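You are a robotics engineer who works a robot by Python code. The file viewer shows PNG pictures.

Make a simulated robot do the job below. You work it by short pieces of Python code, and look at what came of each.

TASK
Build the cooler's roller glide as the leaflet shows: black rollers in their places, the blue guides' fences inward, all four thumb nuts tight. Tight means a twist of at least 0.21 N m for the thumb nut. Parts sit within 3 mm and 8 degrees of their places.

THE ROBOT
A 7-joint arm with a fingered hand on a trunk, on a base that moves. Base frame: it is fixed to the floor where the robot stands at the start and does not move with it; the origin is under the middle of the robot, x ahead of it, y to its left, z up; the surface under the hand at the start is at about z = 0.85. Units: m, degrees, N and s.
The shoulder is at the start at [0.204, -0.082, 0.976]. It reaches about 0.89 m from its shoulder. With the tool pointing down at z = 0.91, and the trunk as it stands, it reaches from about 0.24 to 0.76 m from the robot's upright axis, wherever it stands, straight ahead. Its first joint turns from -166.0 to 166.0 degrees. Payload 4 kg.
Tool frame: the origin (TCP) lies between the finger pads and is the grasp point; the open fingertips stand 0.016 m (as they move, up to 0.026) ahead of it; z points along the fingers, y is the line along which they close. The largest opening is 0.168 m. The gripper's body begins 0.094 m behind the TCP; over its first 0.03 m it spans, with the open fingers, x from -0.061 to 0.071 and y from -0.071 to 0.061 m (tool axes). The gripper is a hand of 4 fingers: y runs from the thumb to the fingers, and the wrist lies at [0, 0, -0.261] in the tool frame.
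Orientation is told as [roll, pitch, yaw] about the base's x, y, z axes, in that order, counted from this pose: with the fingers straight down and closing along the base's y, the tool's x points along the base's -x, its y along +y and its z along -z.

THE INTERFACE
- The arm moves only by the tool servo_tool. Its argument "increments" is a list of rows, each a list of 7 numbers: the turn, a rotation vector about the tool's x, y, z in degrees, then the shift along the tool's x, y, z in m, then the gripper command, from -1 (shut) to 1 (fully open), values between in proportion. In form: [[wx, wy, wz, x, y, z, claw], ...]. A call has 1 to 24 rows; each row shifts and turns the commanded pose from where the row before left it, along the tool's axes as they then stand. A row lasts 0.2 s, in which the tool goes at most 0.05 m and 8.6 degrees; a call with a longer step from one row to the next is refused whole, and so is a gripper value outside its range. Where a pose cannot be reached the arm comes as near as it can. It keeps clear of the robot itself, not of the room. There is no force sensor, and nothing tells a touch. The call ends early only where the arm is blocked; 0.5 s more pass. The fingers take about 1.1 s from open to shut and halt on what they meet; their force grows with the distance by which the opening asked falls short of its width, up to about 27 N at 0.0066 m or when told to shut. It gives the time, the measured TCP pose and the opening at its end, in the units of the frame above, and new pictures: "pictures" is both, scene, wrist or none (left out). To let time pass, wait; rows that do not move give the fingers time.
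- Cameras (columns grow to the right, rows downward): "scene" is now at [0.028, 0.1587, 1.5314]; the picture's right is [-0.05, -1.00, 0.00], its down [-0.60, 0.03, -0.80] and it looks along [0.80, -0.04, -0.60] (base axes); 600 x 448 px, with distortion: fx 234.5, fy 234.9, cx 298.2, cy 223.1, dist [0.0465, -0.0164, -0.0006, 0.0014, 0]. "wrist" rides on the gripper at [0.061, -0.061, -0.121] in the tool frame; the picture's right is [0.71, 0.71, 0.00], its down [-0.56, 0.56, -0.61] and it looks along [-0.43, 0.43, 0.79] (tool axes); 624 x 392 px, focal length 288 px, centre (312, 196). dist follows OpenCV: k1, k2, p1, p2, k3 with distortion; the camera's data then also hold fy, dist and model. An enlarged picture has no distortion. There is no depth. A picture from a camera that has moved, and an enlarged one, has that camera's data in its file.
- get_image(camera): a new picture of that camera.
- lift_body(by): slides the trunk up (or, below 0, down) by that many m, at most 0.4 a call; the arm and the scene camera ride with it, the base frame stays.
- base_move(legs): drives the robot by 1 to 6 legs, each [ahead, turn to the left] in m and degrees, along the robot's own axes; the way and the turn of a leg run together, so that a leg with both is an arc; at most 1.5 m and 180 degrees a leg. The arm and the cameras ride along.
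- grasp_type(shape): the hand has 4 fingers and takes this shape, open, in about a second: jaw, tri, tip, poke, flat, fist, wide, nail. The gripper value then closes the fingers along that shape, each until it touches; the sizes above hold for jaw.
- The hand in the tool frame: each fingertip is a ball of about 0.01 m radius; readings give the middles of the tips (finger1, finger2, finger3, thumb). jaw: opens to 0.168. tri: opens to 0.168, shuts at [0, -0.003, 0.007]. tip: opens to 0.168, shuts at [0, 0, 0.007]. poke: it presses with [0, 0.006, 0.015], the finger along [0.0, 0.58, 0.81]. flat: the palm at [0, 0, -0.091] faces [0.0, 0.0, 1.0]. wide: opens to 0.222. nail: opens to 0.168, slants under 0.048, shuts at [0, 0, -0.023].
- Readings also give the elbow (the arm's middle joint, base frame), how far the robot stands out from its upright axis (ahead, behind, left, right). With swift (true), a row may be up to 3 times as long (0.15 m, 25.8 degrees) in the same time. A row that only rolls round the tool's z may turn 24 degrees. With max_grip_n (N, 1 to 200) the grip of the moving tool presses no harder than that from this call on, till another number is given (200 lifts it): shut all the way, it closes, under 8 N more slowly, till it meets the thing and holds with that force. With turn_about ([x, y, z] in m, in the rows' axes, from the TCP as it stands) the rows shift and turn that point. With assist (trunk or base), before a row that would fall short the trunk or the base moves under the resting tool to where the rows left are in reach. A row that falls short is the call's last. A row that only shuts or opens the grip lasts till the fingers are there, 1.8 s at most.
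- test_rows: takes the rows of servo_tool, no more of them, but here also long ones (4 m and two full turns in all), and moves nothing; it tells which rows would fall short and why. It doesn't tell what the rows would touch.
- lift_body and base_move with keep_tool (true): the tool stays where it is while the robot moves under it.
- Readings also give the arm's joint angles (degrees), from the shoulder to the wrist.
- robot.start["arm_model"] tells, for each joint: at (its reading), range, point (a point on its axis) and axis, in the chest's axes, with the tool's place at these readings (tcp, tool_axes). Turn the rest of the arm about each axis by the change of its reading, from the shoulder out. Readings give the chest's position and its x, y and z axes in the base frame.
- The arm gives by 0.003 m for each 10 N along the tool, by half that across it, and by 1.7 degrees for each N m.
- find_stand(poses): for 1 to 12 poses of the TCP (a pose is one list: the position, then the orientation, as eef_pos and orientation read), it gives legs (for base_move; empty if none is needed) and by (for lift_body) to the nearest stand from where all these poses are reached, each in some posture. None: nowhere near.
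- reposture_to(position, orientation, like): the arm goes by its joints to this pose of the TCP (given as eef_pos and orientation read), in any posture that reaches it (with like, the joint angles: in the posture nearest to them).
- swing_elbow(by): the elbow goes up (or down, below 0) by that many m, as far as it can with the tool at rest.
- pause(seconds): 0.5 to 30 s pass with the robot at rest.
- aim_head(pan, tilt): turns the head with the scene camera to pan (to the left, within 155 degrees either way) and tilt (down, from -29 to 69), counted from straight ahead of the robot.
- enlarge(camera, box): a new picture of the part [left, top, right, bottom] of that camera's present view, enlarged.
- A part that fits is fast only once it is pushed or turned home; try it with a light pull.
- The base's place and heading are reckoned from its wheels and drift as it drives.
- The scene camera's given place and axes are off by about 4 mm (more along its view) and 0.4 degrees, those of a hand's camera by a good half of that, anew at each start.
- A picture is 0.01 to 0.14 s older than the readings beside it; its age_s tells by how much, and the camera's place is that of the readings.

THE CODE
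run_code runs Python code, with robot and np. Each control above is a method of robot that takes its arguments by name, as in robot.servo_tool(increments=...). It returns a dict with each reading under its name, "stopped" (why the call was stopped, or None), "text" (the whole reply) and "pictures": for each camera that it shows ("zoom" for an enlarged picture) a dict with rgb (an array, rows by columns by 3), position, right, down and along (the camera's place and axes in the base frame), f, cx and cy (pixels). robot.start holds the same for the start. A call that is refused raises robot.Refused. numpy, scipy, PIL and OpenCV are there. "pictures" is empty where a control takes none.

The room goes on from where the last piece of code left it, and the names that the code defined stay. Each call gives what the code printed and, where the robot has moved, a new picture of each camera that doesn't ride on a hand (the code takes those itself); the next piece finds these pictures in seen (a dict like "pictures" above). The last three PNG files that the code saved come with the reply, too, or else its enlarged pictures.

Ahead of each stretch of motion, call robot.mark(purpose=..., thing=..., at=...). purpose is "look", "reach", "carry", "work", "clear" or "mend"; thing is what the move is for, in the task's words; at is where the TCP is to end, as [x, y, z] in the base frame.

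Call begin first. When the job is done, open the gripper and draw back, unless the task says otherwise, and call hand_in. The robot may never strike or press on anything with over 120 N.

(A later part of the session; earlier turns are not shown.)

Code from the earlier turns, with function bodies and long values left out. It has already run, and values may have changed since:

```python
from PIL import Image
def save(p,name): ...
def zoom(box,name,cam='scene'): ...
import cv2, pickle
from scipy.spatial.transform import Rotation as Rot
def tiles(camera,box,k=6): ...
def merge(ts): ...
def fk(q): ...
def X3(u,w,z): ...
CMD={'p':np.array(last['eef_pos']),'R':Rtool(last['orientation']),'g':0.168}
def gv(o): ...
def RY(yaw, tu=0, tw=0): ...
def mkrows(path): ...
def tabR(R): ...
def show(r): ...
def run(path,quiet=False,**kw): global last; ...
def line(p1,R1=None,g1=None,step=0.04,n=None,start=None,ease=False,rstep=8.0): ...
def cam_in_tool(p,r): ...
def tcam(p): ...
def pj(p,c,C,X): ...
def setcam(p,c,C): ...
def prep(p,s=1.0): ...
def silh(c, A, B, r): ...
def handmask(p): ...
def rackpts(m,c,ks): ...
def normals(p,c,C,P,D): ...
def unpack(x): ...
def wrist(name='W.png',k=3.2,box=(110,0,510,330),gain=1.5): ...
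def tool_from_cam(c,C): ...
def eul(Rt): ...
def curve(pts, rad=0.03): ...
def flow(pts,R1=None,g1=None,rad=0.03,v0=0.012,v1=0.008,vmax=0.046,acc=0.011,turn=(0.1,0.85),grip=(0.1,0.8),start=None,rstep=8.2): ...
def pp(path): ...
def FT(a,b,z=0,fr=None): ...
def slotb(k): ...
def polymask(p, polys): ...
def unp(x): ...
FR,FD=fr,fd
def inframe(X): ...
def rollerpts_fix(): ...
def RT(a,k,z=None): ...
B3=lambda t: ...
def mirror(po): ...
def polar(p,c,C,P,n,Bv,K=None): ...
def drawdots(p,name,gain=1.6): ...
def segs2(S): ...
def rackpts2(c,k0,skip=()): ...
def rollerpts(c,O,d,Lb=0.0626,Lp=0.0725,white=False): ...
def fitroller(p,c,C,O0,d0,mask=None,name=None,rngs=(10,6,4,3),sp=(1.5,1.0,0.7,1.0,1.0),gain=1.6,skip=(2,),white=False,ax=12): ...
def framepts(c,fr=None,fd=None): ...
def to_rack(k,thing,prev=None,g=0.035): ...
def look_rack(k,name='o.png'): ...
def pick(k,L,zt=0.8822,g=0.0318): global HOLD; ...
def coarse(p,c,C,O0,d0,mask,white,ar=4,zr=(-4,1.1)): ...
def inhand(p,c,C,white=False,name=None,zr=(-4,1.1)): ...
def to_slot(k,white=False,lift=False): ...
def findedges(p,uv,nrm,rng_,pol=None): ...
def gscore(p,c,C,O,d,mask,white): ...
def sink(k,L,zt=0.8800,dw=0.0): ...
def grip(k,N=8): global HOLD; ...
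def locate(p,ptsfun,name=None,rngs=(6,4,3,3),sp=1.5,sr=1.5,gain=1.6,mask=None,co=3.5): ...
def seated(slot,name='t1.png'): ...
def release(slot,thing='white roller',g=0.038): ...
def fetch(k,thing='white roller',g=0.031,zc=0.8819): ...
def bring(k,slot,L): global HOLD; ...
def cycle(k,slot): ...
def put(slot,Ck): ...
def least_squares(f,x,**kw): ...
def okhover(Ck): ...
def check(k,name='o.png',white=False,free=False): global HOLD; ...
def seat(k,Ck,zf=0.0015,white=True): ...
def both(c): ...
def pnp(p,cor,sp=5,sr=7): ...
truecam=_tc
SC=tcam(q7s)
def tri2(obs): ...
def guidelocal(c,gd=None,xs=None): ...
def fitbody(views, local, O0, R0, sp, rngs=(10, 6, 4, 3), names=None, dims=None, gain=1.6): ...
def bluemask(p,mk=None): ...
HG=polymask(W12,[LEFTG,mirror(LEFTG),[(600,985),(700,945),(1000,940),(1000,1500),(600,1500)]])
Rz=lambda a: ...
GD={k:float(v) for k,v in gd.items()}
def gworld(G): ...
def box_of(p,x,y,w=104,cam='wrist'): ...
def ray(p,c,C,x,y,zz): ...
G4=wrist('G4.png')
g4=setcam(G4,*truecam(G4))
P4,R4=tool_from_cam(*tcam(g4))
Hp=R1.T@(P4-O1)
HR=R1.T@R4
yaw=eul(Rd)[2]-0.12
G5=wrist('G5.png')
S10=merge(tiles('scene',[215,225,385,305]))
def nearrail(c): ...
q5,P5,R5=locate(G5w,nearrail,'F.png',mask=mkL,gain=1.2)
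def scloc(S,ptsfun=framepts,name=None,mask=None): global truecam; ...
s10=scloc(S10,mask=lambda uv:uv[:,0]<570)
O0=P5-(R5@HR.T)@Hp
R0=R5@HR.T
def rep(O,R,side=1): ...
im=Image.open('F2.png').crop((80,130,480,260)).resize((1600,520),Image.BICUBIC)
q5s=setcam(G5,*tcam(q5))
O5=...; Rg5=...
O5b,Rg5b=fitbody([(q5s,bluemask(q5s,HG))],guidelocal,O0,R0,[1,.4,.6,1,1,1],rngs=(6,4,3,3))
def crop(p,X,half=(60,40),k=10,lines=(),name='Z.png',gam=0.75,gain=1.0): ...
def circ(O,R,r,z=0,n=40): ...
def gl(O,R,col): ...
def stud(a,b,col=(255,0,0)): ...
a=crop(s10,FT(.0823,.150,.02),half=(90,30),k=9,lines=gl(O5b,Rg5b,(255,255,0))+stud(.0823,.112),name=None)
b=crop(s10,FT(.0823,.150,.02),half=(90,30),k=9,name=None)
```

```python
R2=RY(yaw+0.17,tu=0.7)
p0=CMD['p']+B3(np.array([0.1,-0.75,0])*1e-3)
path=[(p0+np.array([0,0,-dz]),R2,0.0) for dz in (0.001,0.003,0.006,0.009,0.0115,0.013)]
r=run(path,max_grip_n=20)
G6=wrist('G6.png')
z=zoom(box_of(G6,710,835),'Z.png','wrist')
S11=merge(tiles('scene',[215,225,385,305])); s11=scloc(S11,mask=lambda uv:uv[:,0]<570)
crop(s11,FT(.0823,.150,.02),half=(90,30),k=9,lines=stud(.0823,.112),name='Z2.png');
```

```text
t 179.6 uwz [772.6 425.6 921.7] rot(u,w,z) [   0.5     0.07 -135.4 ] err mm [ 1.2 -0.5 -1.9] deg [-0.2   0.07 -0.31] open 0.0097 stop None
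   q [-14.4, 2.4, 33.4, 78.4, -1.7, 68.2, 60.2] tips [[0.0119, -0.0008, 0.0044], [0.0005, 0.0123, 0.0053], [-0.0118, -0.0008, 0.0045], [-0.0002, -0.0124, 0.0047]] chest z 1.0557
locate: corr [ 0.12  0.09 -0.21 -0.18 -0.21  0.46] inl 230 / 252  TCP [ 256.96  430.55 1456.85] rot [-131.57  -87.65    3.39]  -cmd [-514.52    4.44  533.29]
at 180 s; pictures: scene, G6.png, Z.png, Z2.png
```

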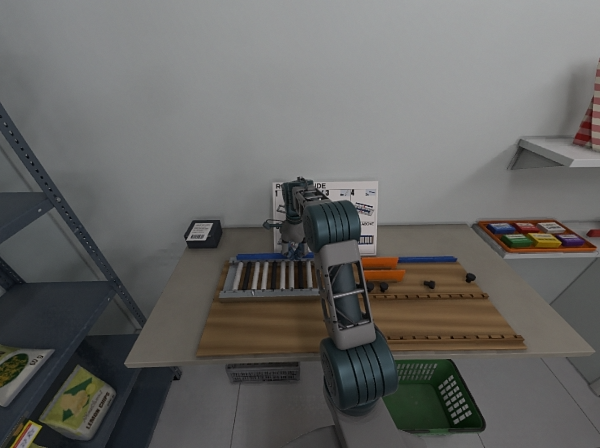

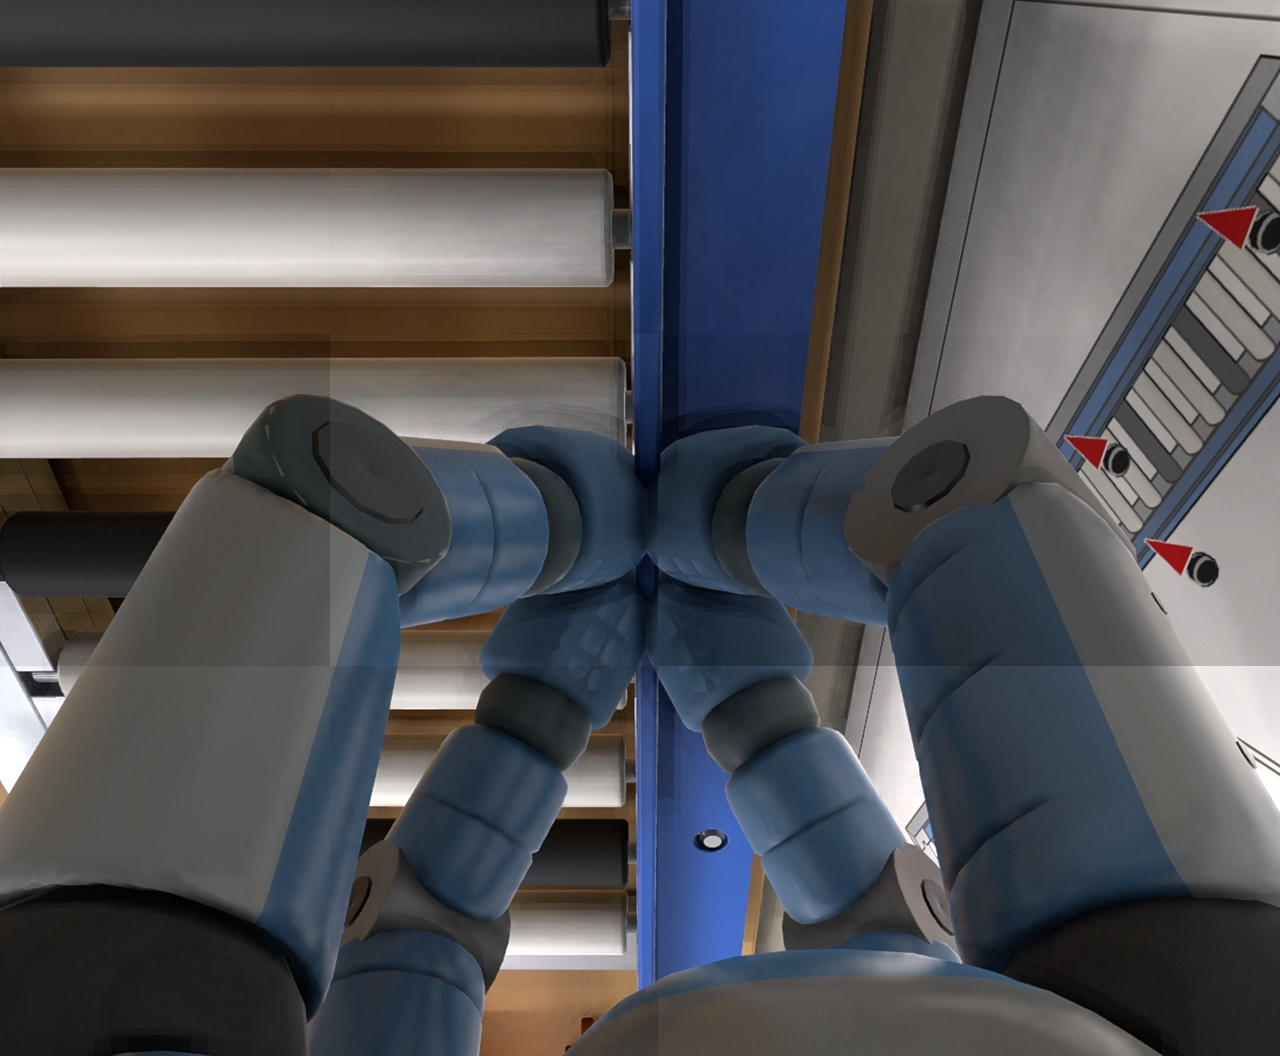

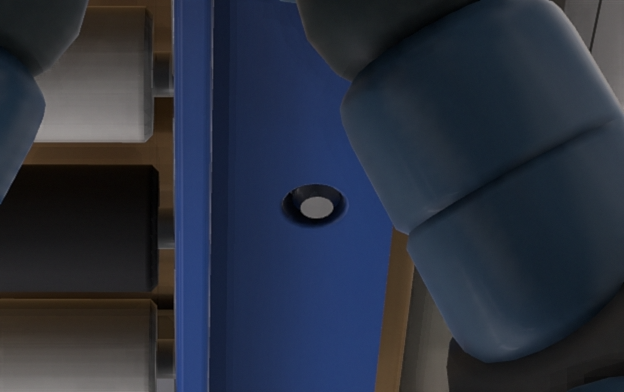

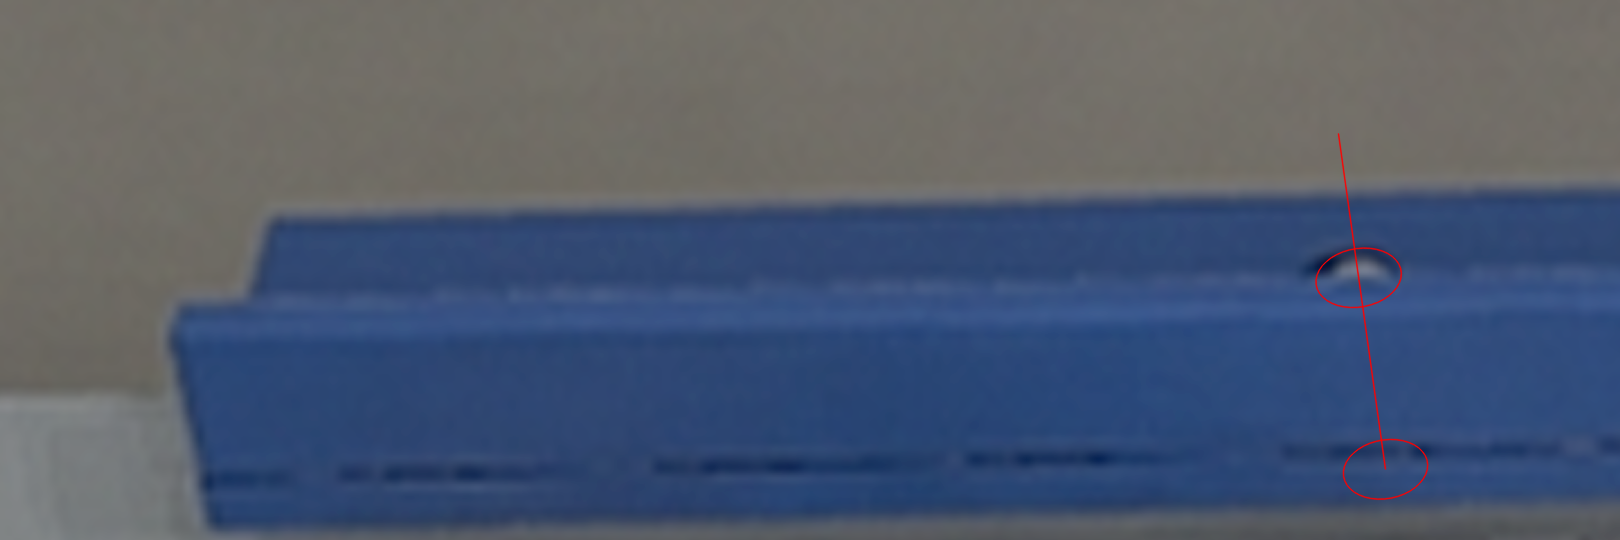

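```python
p0=CMD['p'].copy()
path=[(p0+np.array([0,0,-dz]),R2,0.0) for dz in (0.003,0.007,0.0105,0.0128,0.0138)]
r=run(path,max_grip_n=20)
G7=wrist('G7.png',box=(0,0,510,330))
S12=merge(tiles('scene',[215,225,500,305])); save(S12,'S12.png')
mkL=polymask(G7,[[(-60,760),(240,400),(300,380),(2000,380),(2000,1300),(-400,1300),(-400,800)]])
q7_,P7,R7=locate(G7,nearrail,None,mask=mkL,gain=1.2)
HG7=lambda uv:HG(uv-[G7['cx']-G5['cx'],G7['cy']-G5['cy']])
Hp=Rg5.T@(P5-O5); HR=Rg5.T@R5
O7,Rg7=fitbody([(q7_,bluemask(q7_,HG7))],guidelocal,P7-(R7@HR.T)@Hp,R7@HR.T,[1,.4,.6,1,1,1],rngs=(6,4,3,3))
rep(O7,Rg7)
```

```text
t 181.1 uwz [773.1 427.3 909.3] rot(u,w,z) [   0.78    0.06 -135.5 ] err mm [ 1.6  1.2 -0.5] deg [ 0.08  0.07 -0.41] open 0.0097 stop None
   q [-14.4, 2.4, 34.4, 79.5, -1.6, 66.0, 60.1] tips [[0.0119, -0.0008, 0.0044], [0.0005, 0.0123, 0.0053], [-0.0118, -0.0008, 0.0045], [-0.0002, -0.0124, 0.0047]] chest z 1.0557
locate: corr [ 1.6  -0.69  0.39 -0.52 -0.07 -0.04] inl 41 / 51  TCP [774.46 427.17 908.12] rot [   0.65    0.06 -135.44]  -cmd [ 2.98  1.06 -1.64]
fit: shift [ 0.16  0.01  0.05  0.23 -0.38 -0.  ] sd [0.09 0.36 0.4  0.22 0.3  0.02] inl [(69, 81)]
hole [ 82.9  113.29   0.92]
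hole [  81.99 -111.12    0.39]
rot [ 0.14  0.8  -0.24]
at 181 s; pictures: scene, G7.png, S12.png
```

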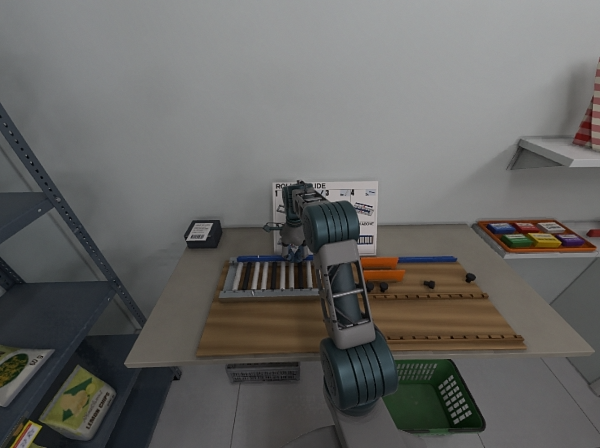

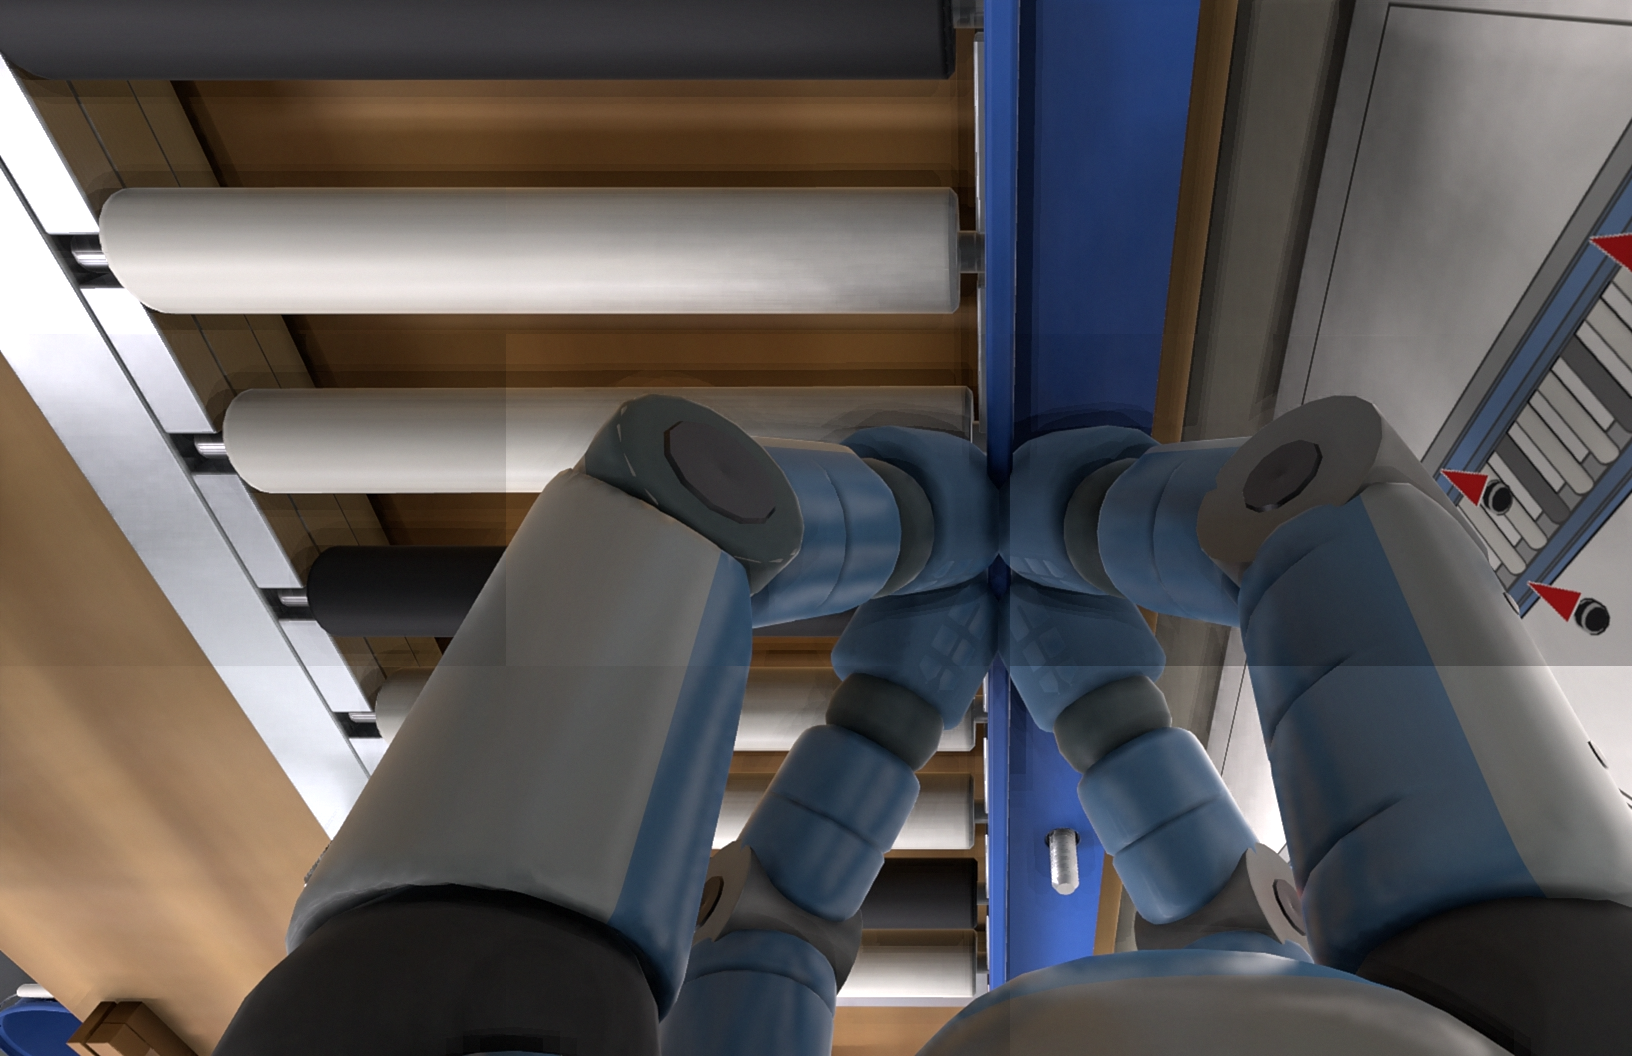

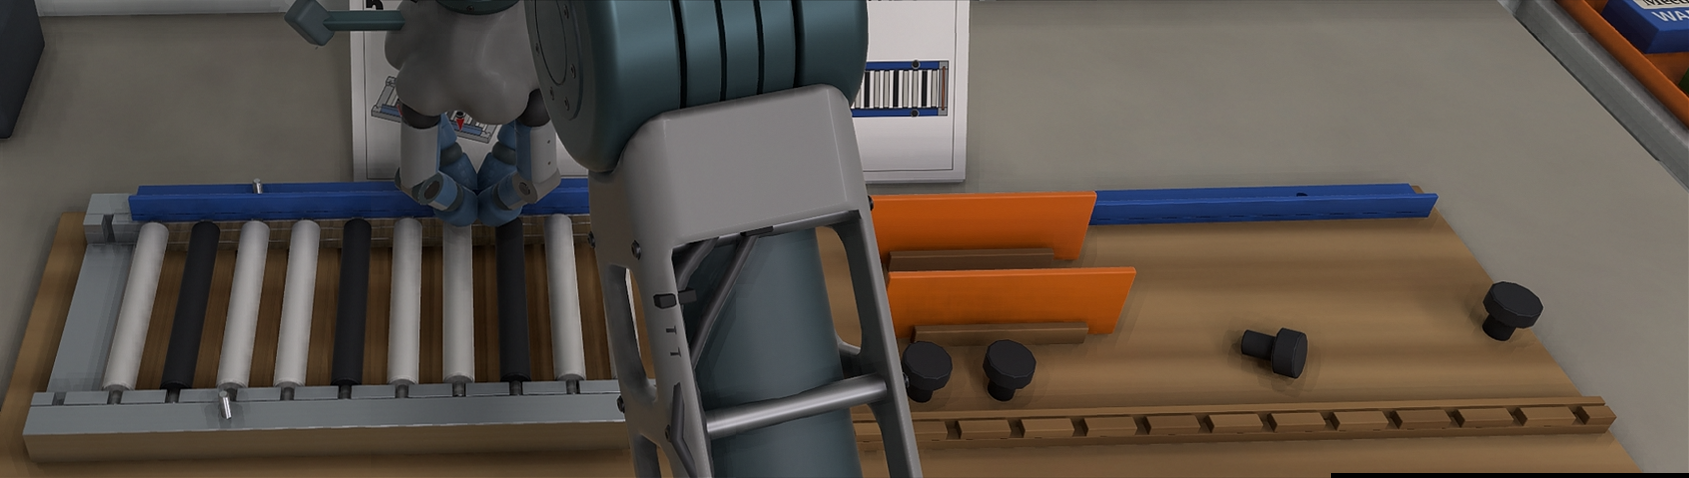

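```python
def both2(c):
    a=framepts(c); j=a[0][:,0]<FR[0]; b=rackpts2(c,5)
    return np.vstack([a[0][j],b[0]]),np.vstack([a[1][j],b[1]]),np.r_[a[2][j],b[2]],np.vstack([np.zeros_like(a[0][j]),b[3]])
s12=scloc(S12,both2,'F2.png',mask=lambda uv:(uv[:,0]<570)|(uv[:,0]>930))
# G4 camera: true pose ~ command + usual offset there
c4,C4=tcam(g4); g4b=setcam(G4,c4+np.array([706.2,-2.3,963.3])*1e-3-P4,C4)
mk4=lambda uv:(uv[:,0]>920)&(uv[:,1]<390)
mk4b=lambda uv:mk4(uv)|((uv[:,0]>865)&(uv[:,0]<895)&(uv[:,1]>640)&(uv[:,1]<780))
OB,RB=fitbody([(s12,bluemask(s12,lambda uv:uv[:,0]>1110)),(g4b,bluemask(g4b,mk4b))],guidelocal,np.array([.7955,-.0148,.860]),Rz(0),[2,2,.05,.02,.02,1],rngs=(8,6,4,3),names=['F3.png','F.png'])
print(np.round(OB*1000,2),np.degrees(np.arctan2(RB[1,0],RB[0,0])))
crop(s12,OB+[0,-.14,.01],half=(110,30),k=7,lines=gl(OB,RB,(255,255,0)),name='F3.png');
```

```text
locate: corr [ 0.05 -0.    0.09 -0.01 -0.01 -0.23] inl 296 / 297  TCP [ 256.87  430.39 1457.13] rot [-130.71  -87.63    4.24]  -cmd [-514.61    4.28  547.37]
fit: shift [-0.3  -0.13 -0.04  0.01  0.   -0.12] sd [0.04 0.34 0.05 0.02 0.02 0.03] inl [(149, 150), (65, 66)]
[795.2  -14.93 859.96] -0.12185896063224685
at 181 s; pictures: F2.png, F.png, F3.png
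```

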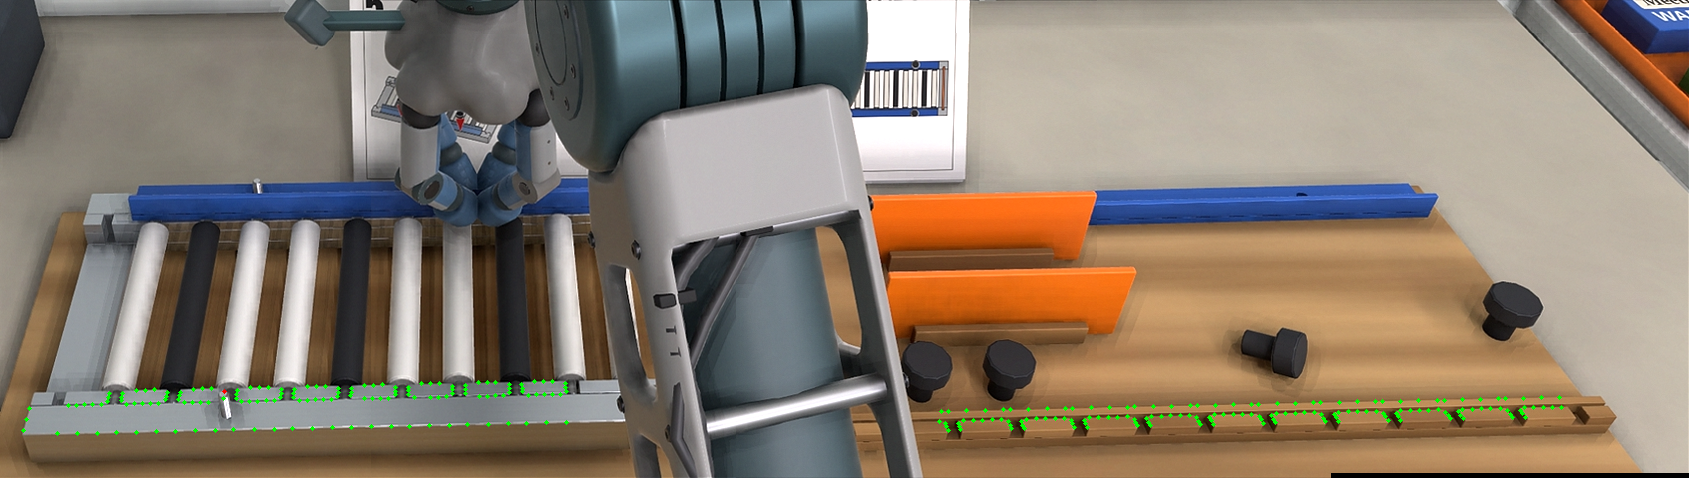

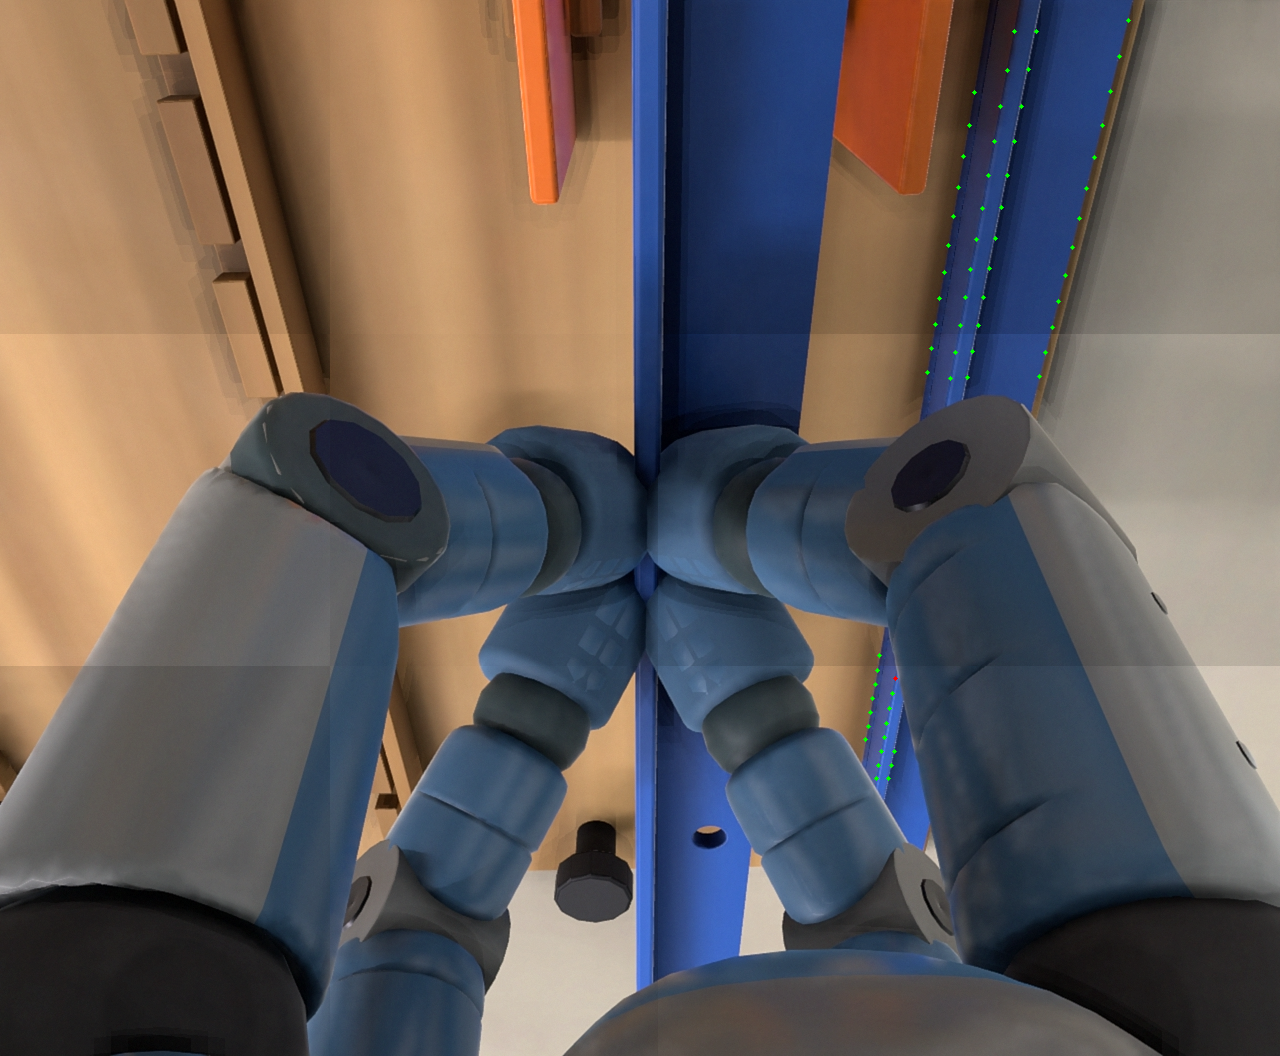

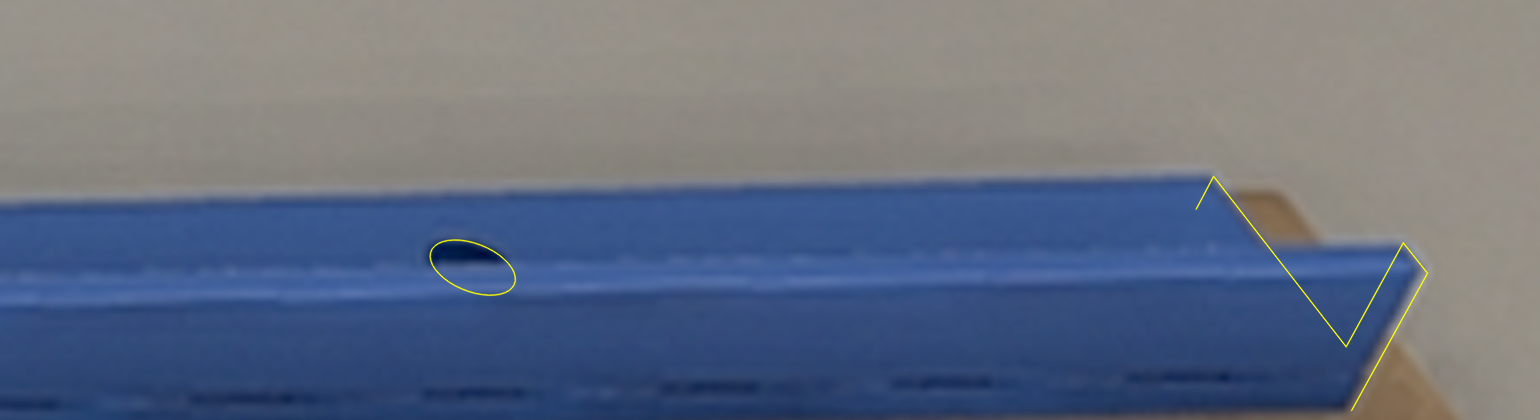

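```python
robot.mark(purpose='clear',thing='blue guide',at=[float(x) for x in CMD['p']+[0,0,0.04]])
r=run([(CMD['p']+np.array([0,0,0.0003]),CMD['R'],0.023)]*1+[(CMD['p']+np.array([0,0,0.0006]),CMD['R'],0.023)]*1,quiet=True)
print(r['opening'],r['fingertips'])
tgt=B3(np.array([780.3-1.2,-18-0.6,903])*1e-3)
robot.mark(purpose='reach',thing='second blue guide',at=[float(x) for x in B3(np.array([780.3,-18,881.8])*1e-3)])
a=CMD['p'].copy(); a[2]=0.957; b=tgt.copy(); b[2]=0.957
path=flow([a,b,tgt],RY(-135.25),0.023,rad=0.025,v0=0.008,v1=0.007)
pp(path)
r=run(path)
G8=wrist('G8.png',box=(0,0,510,330))
S13=merge(tiles('scene',[215,235,385,305])); save(S13,'S13.png')
```

```text
0.025 [[0.0219, 0.0, 0.0068], [0.001, 0.0219, 0.0058], [-0.021, -0.0002, 0.0068], [0.0003, -0.0214, 0.0058]]
16 rows
[[771. 771. 772. 773. 773. 774. 775. 776. 777. 777. 778. 779. 779. 779. 779. 779.]
 [426. 425. 401. 359. 314. 269. 223. 178. 133.  87.  44.   8. -16. -19. -19. -19.]
 [920. 941. 957. 957. 957. 957. 957. 957. 957. 957. 957. 957. 945. 923. 909. 903.]]
t 186.3 uwz [779.7 -18.5 900.6] rot(u,w,z) [   0.35    0.07 -135.3 ] err mm [ 0.6  0.1 -2.4] deg [ 0.35  0.07 -0.05] open 0.0244 stop None
   q [19.4, 10.3, 49.8, 54.7, -1.0, 75.7, 17.8] tips [[0.0213, 0.0001, 0.007], [0.0, 0.021, 0.007], [-0.021, -0.0002, 0.0068], [0.0003, -0.0214, 0.0058]] chest z 1.0557
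at 186 s; pictures: scene, G8.png, S13.png
```

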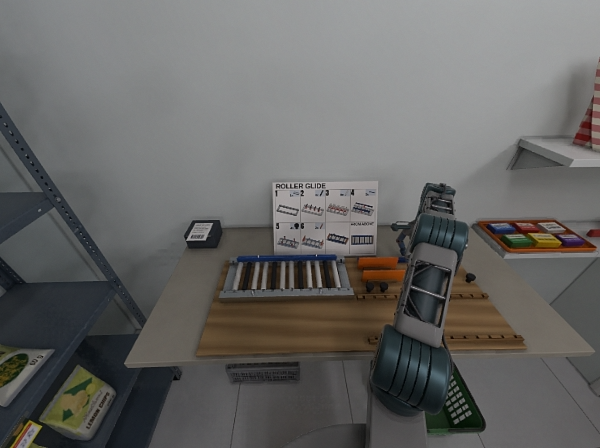

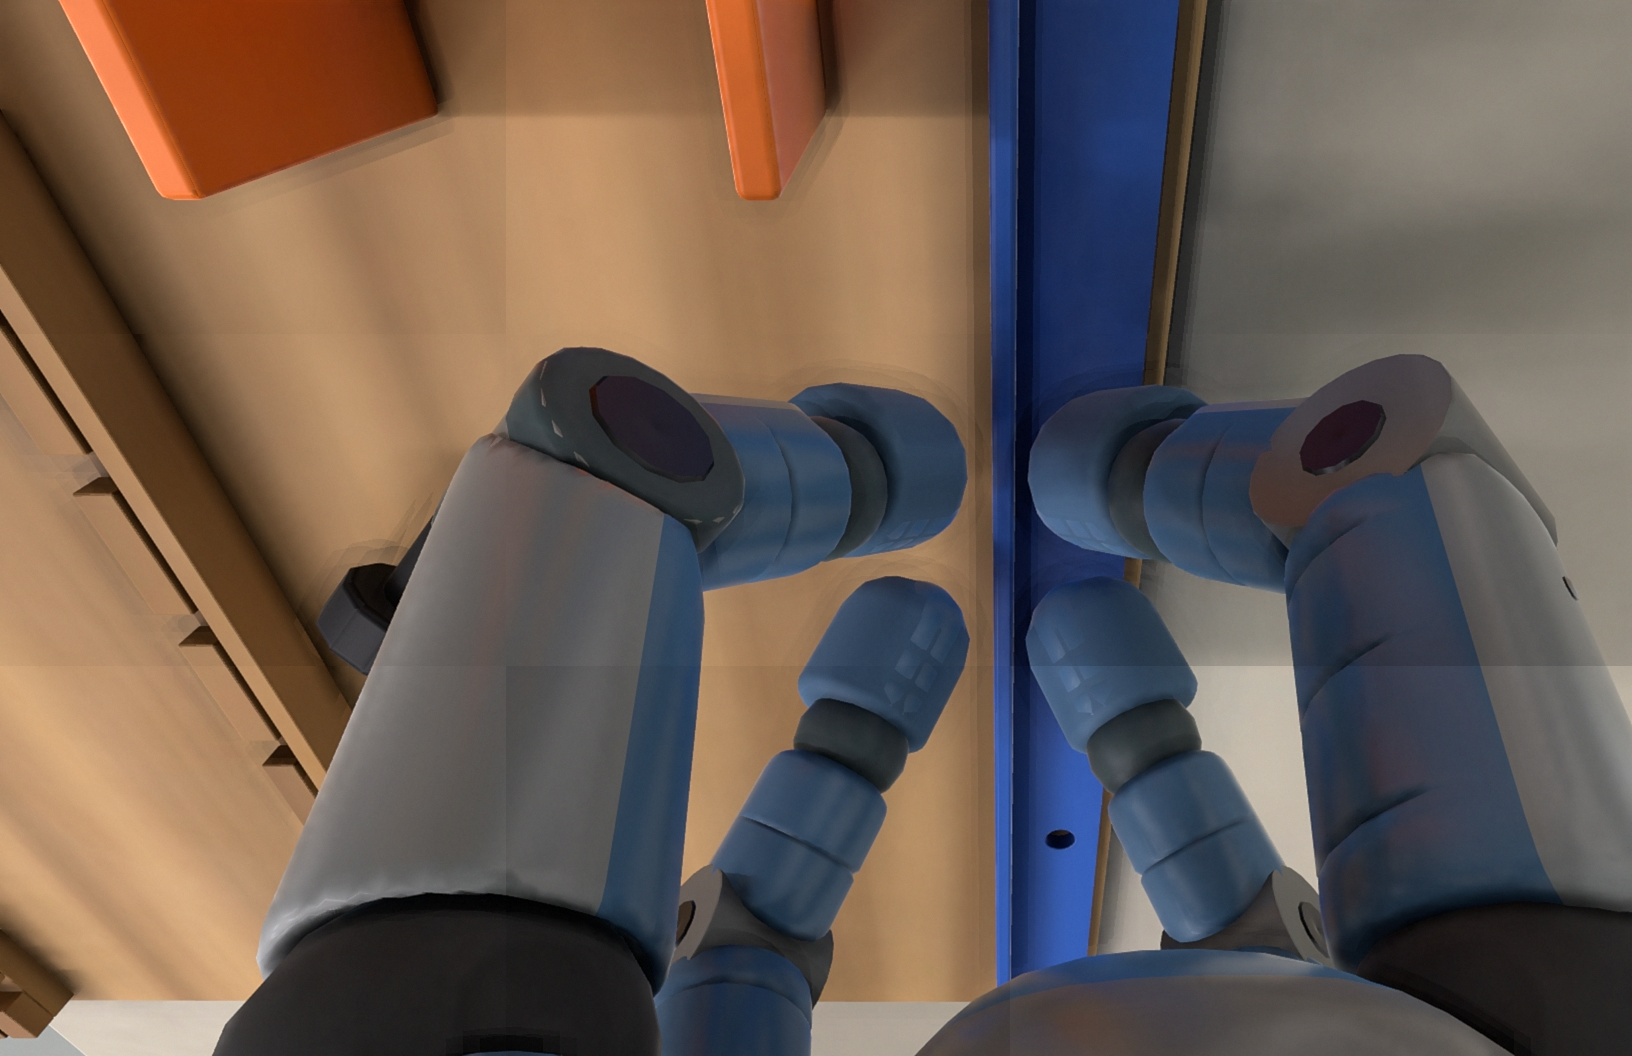

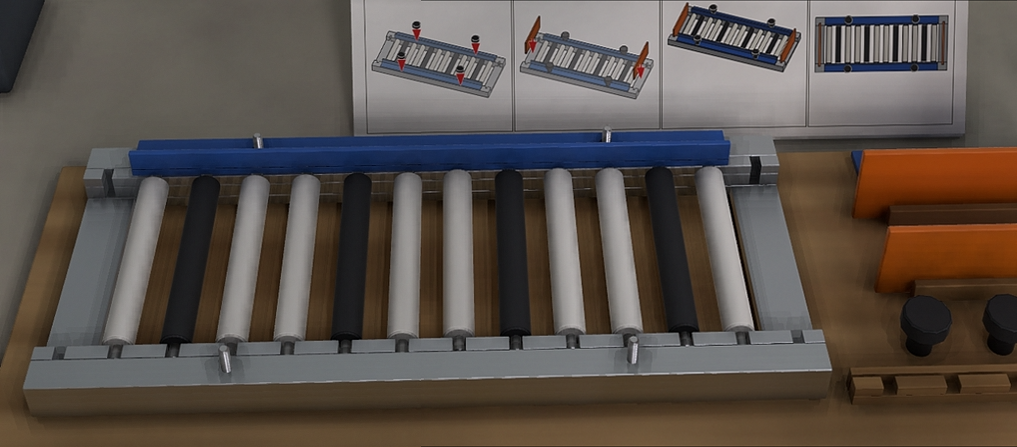

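```python
GB=(OB+[0,.0003,0],RB)
def guide_and_rack(c):
    cl=GB[1].T@(c-GB[0]); P,D,K,T=guidelocal(cl); P=GB[0]+P@GB[1].T; D=D@GB[1].T
    return P,D,K
mk8=lambda uv:((uv[:,1]<375)|(uv[:,0]<1022)|((uv[:,1]>800)&(uv[:,0]<1108)))&(uv[:,1]<945)
q8_,P8,R8=locate(G8,guide_and_rack,'F.png',mask=lambda uv:mk8(uv)&bluemask(G8)(uv),gain=1.3,co=2)
print(np.round(GB[1].T@(P8-GB[0])*1000,2))
```

```text
locate: corr [ 1.19 -1.55 -0.2  -0.42 -0.16 -1.  ] inl 99 / 99  TCP [778.94 -19.38 900.6 ] rot [   0.34    0.09 -135.39]  -cmd [-0.16 -0.78 -2.4 ]
[-16.24  -4.78  40.64]
at 186 s; pictures: F.png
```

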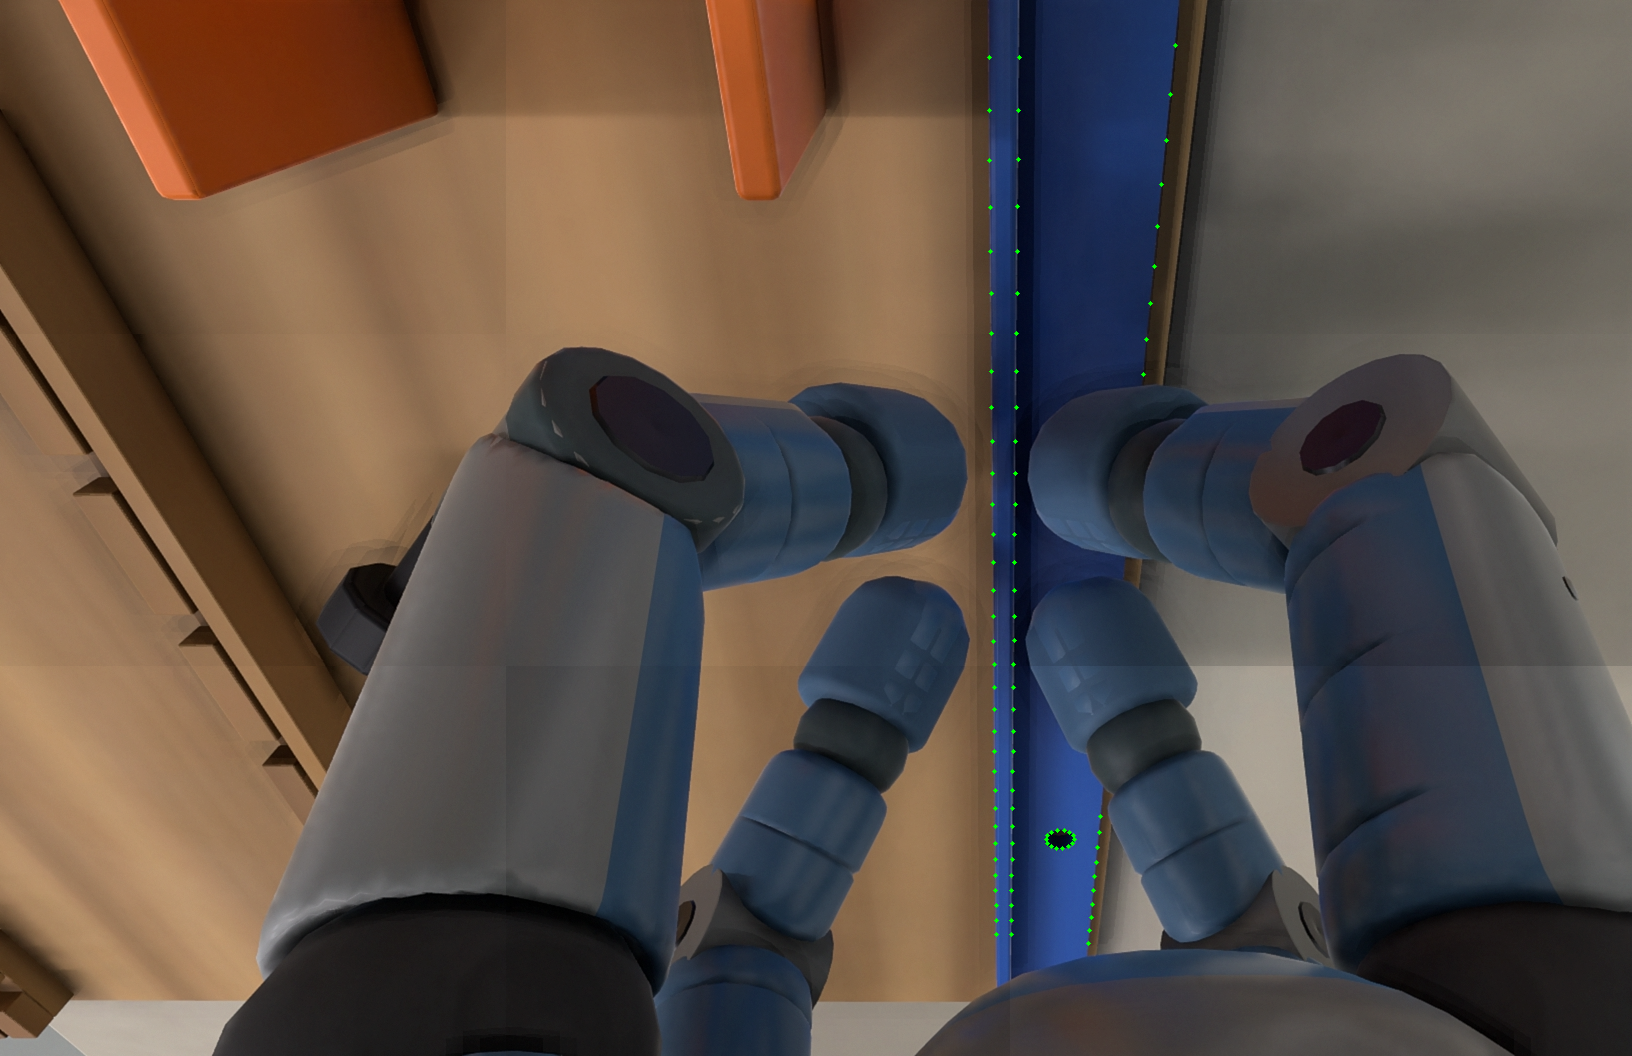

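```python
R2=RY(-135.0,tu=-0.2)
p0=CMD['p']+B3(np.array([0.8,1.0,0])*1e-3)
path=[(p0+np.array([0,0,-dz]),R2,0.023) for dz in (0.004,0.010,0.015,0.0178,0.0188)]
r=run(path,quiet=True)
G9=wrist(None,box=(0,0,510,330))
q9_,P9,R9=locate(G9,guide_and_rack,None,mask=lambda uv:mk8(uv)&bluemask(G9)(uv),gain=1.3,co=2)
e=GB[1].T@(P9-GB[0])*1000; print(np.round(e,2))
if abs(e[0]+15.1)<1.2 and abs(e[2]-21.8)<1.3:
    r=run([(CMD['p'],R2,0.0)]*2,max_grip_n=20)
    G10=wrist('G10.png',box=(0,0,510,330))
```

```text
locate: corr [ 1.23 -0.94  0.14 -0.3  -0.16 -0.96] inl 90 / 91  TCP [780.54 -18.2  883.9 ] rot [  -0.17    0.08 -135.41]  -cmd [ 0.64 -0.6  -0.3 ]
[-14.65  -3.6   23.94]
at 187 s; pictures: scene, 1041_zoom.png, 1042_zoom.png, 1043_zoom.png
```

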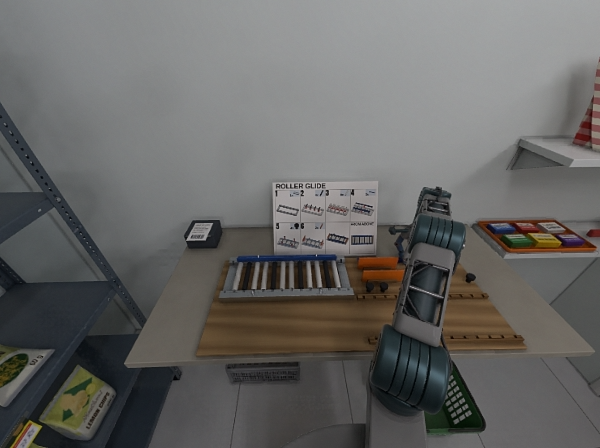

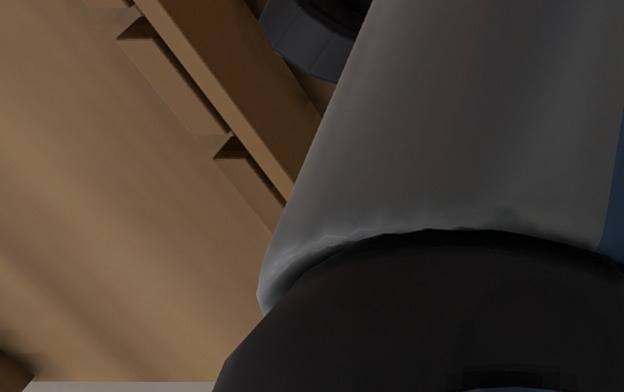

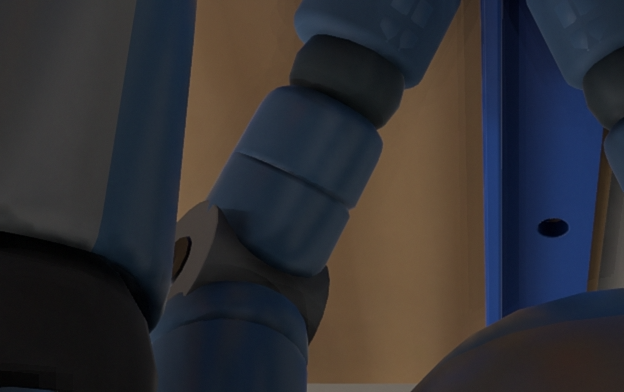

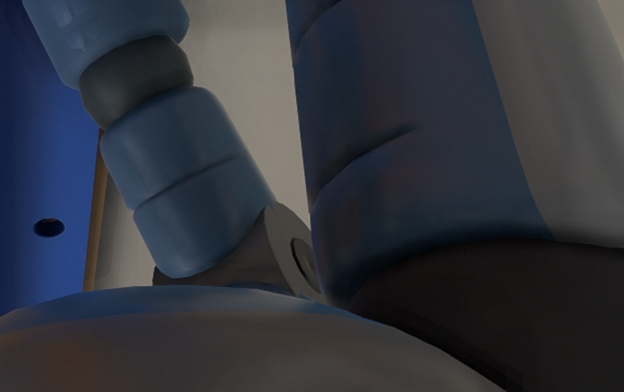

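```python
p0=CMD['p']+np.array([0,0,-0.0018])
r=run([(p0,R2,0.023),(p0,R2,0.023),(p0,R2,0.0),(p0,R2,0.0)],max_grip_n=20)
G10=wrist('G10.png',box=(0,0,510,330))
HG7=lambda uv:HG(uv-[G7['cx']-G5['cx'],G7['cy']-G5['cy']])
q10,P10,R10=locate(G10,guide_and_rack,'G10.png',mask=lambda uv:HG7(uv)&bluemask(G10)(uv),gain=1.3,co=2)
print(np.round(GB[1].T@(P10-GB[0])*1000,2))
```

```text
t 189.3 uwz [781.1 -18.  881.1] rot(u,w,z) [  -0.14    0.14 -135.4 ] err mm [ 1.2 -0.4 -1.3] deg [ 0.06  0.14 -0.4 ] open 0.0087 stop None
   q [18.9, 10.2, 51.0, 56.6, 0.8, 72.5, 16.7] tips [[0.0122, 0.0, 0.006], [-0.0001, 0.0112, 0.006], [-0.0134, -0.0004, 0.0054], [-0.0003, -0.0127, 0.0062]] chest z 1.0557
locate: corr [-0.03 -0.17  0.9  -0.21 -0.27  2.86] inl 79 / 85  TCP [780.35 -17.69 881.22] rot [  -0.34    0.01 -135.19]  -cmd [ 0.45 -0.09 -1.18]
[-14.84  -3.09  21.26]
at 189 s; pictures: scene, G10.png
```

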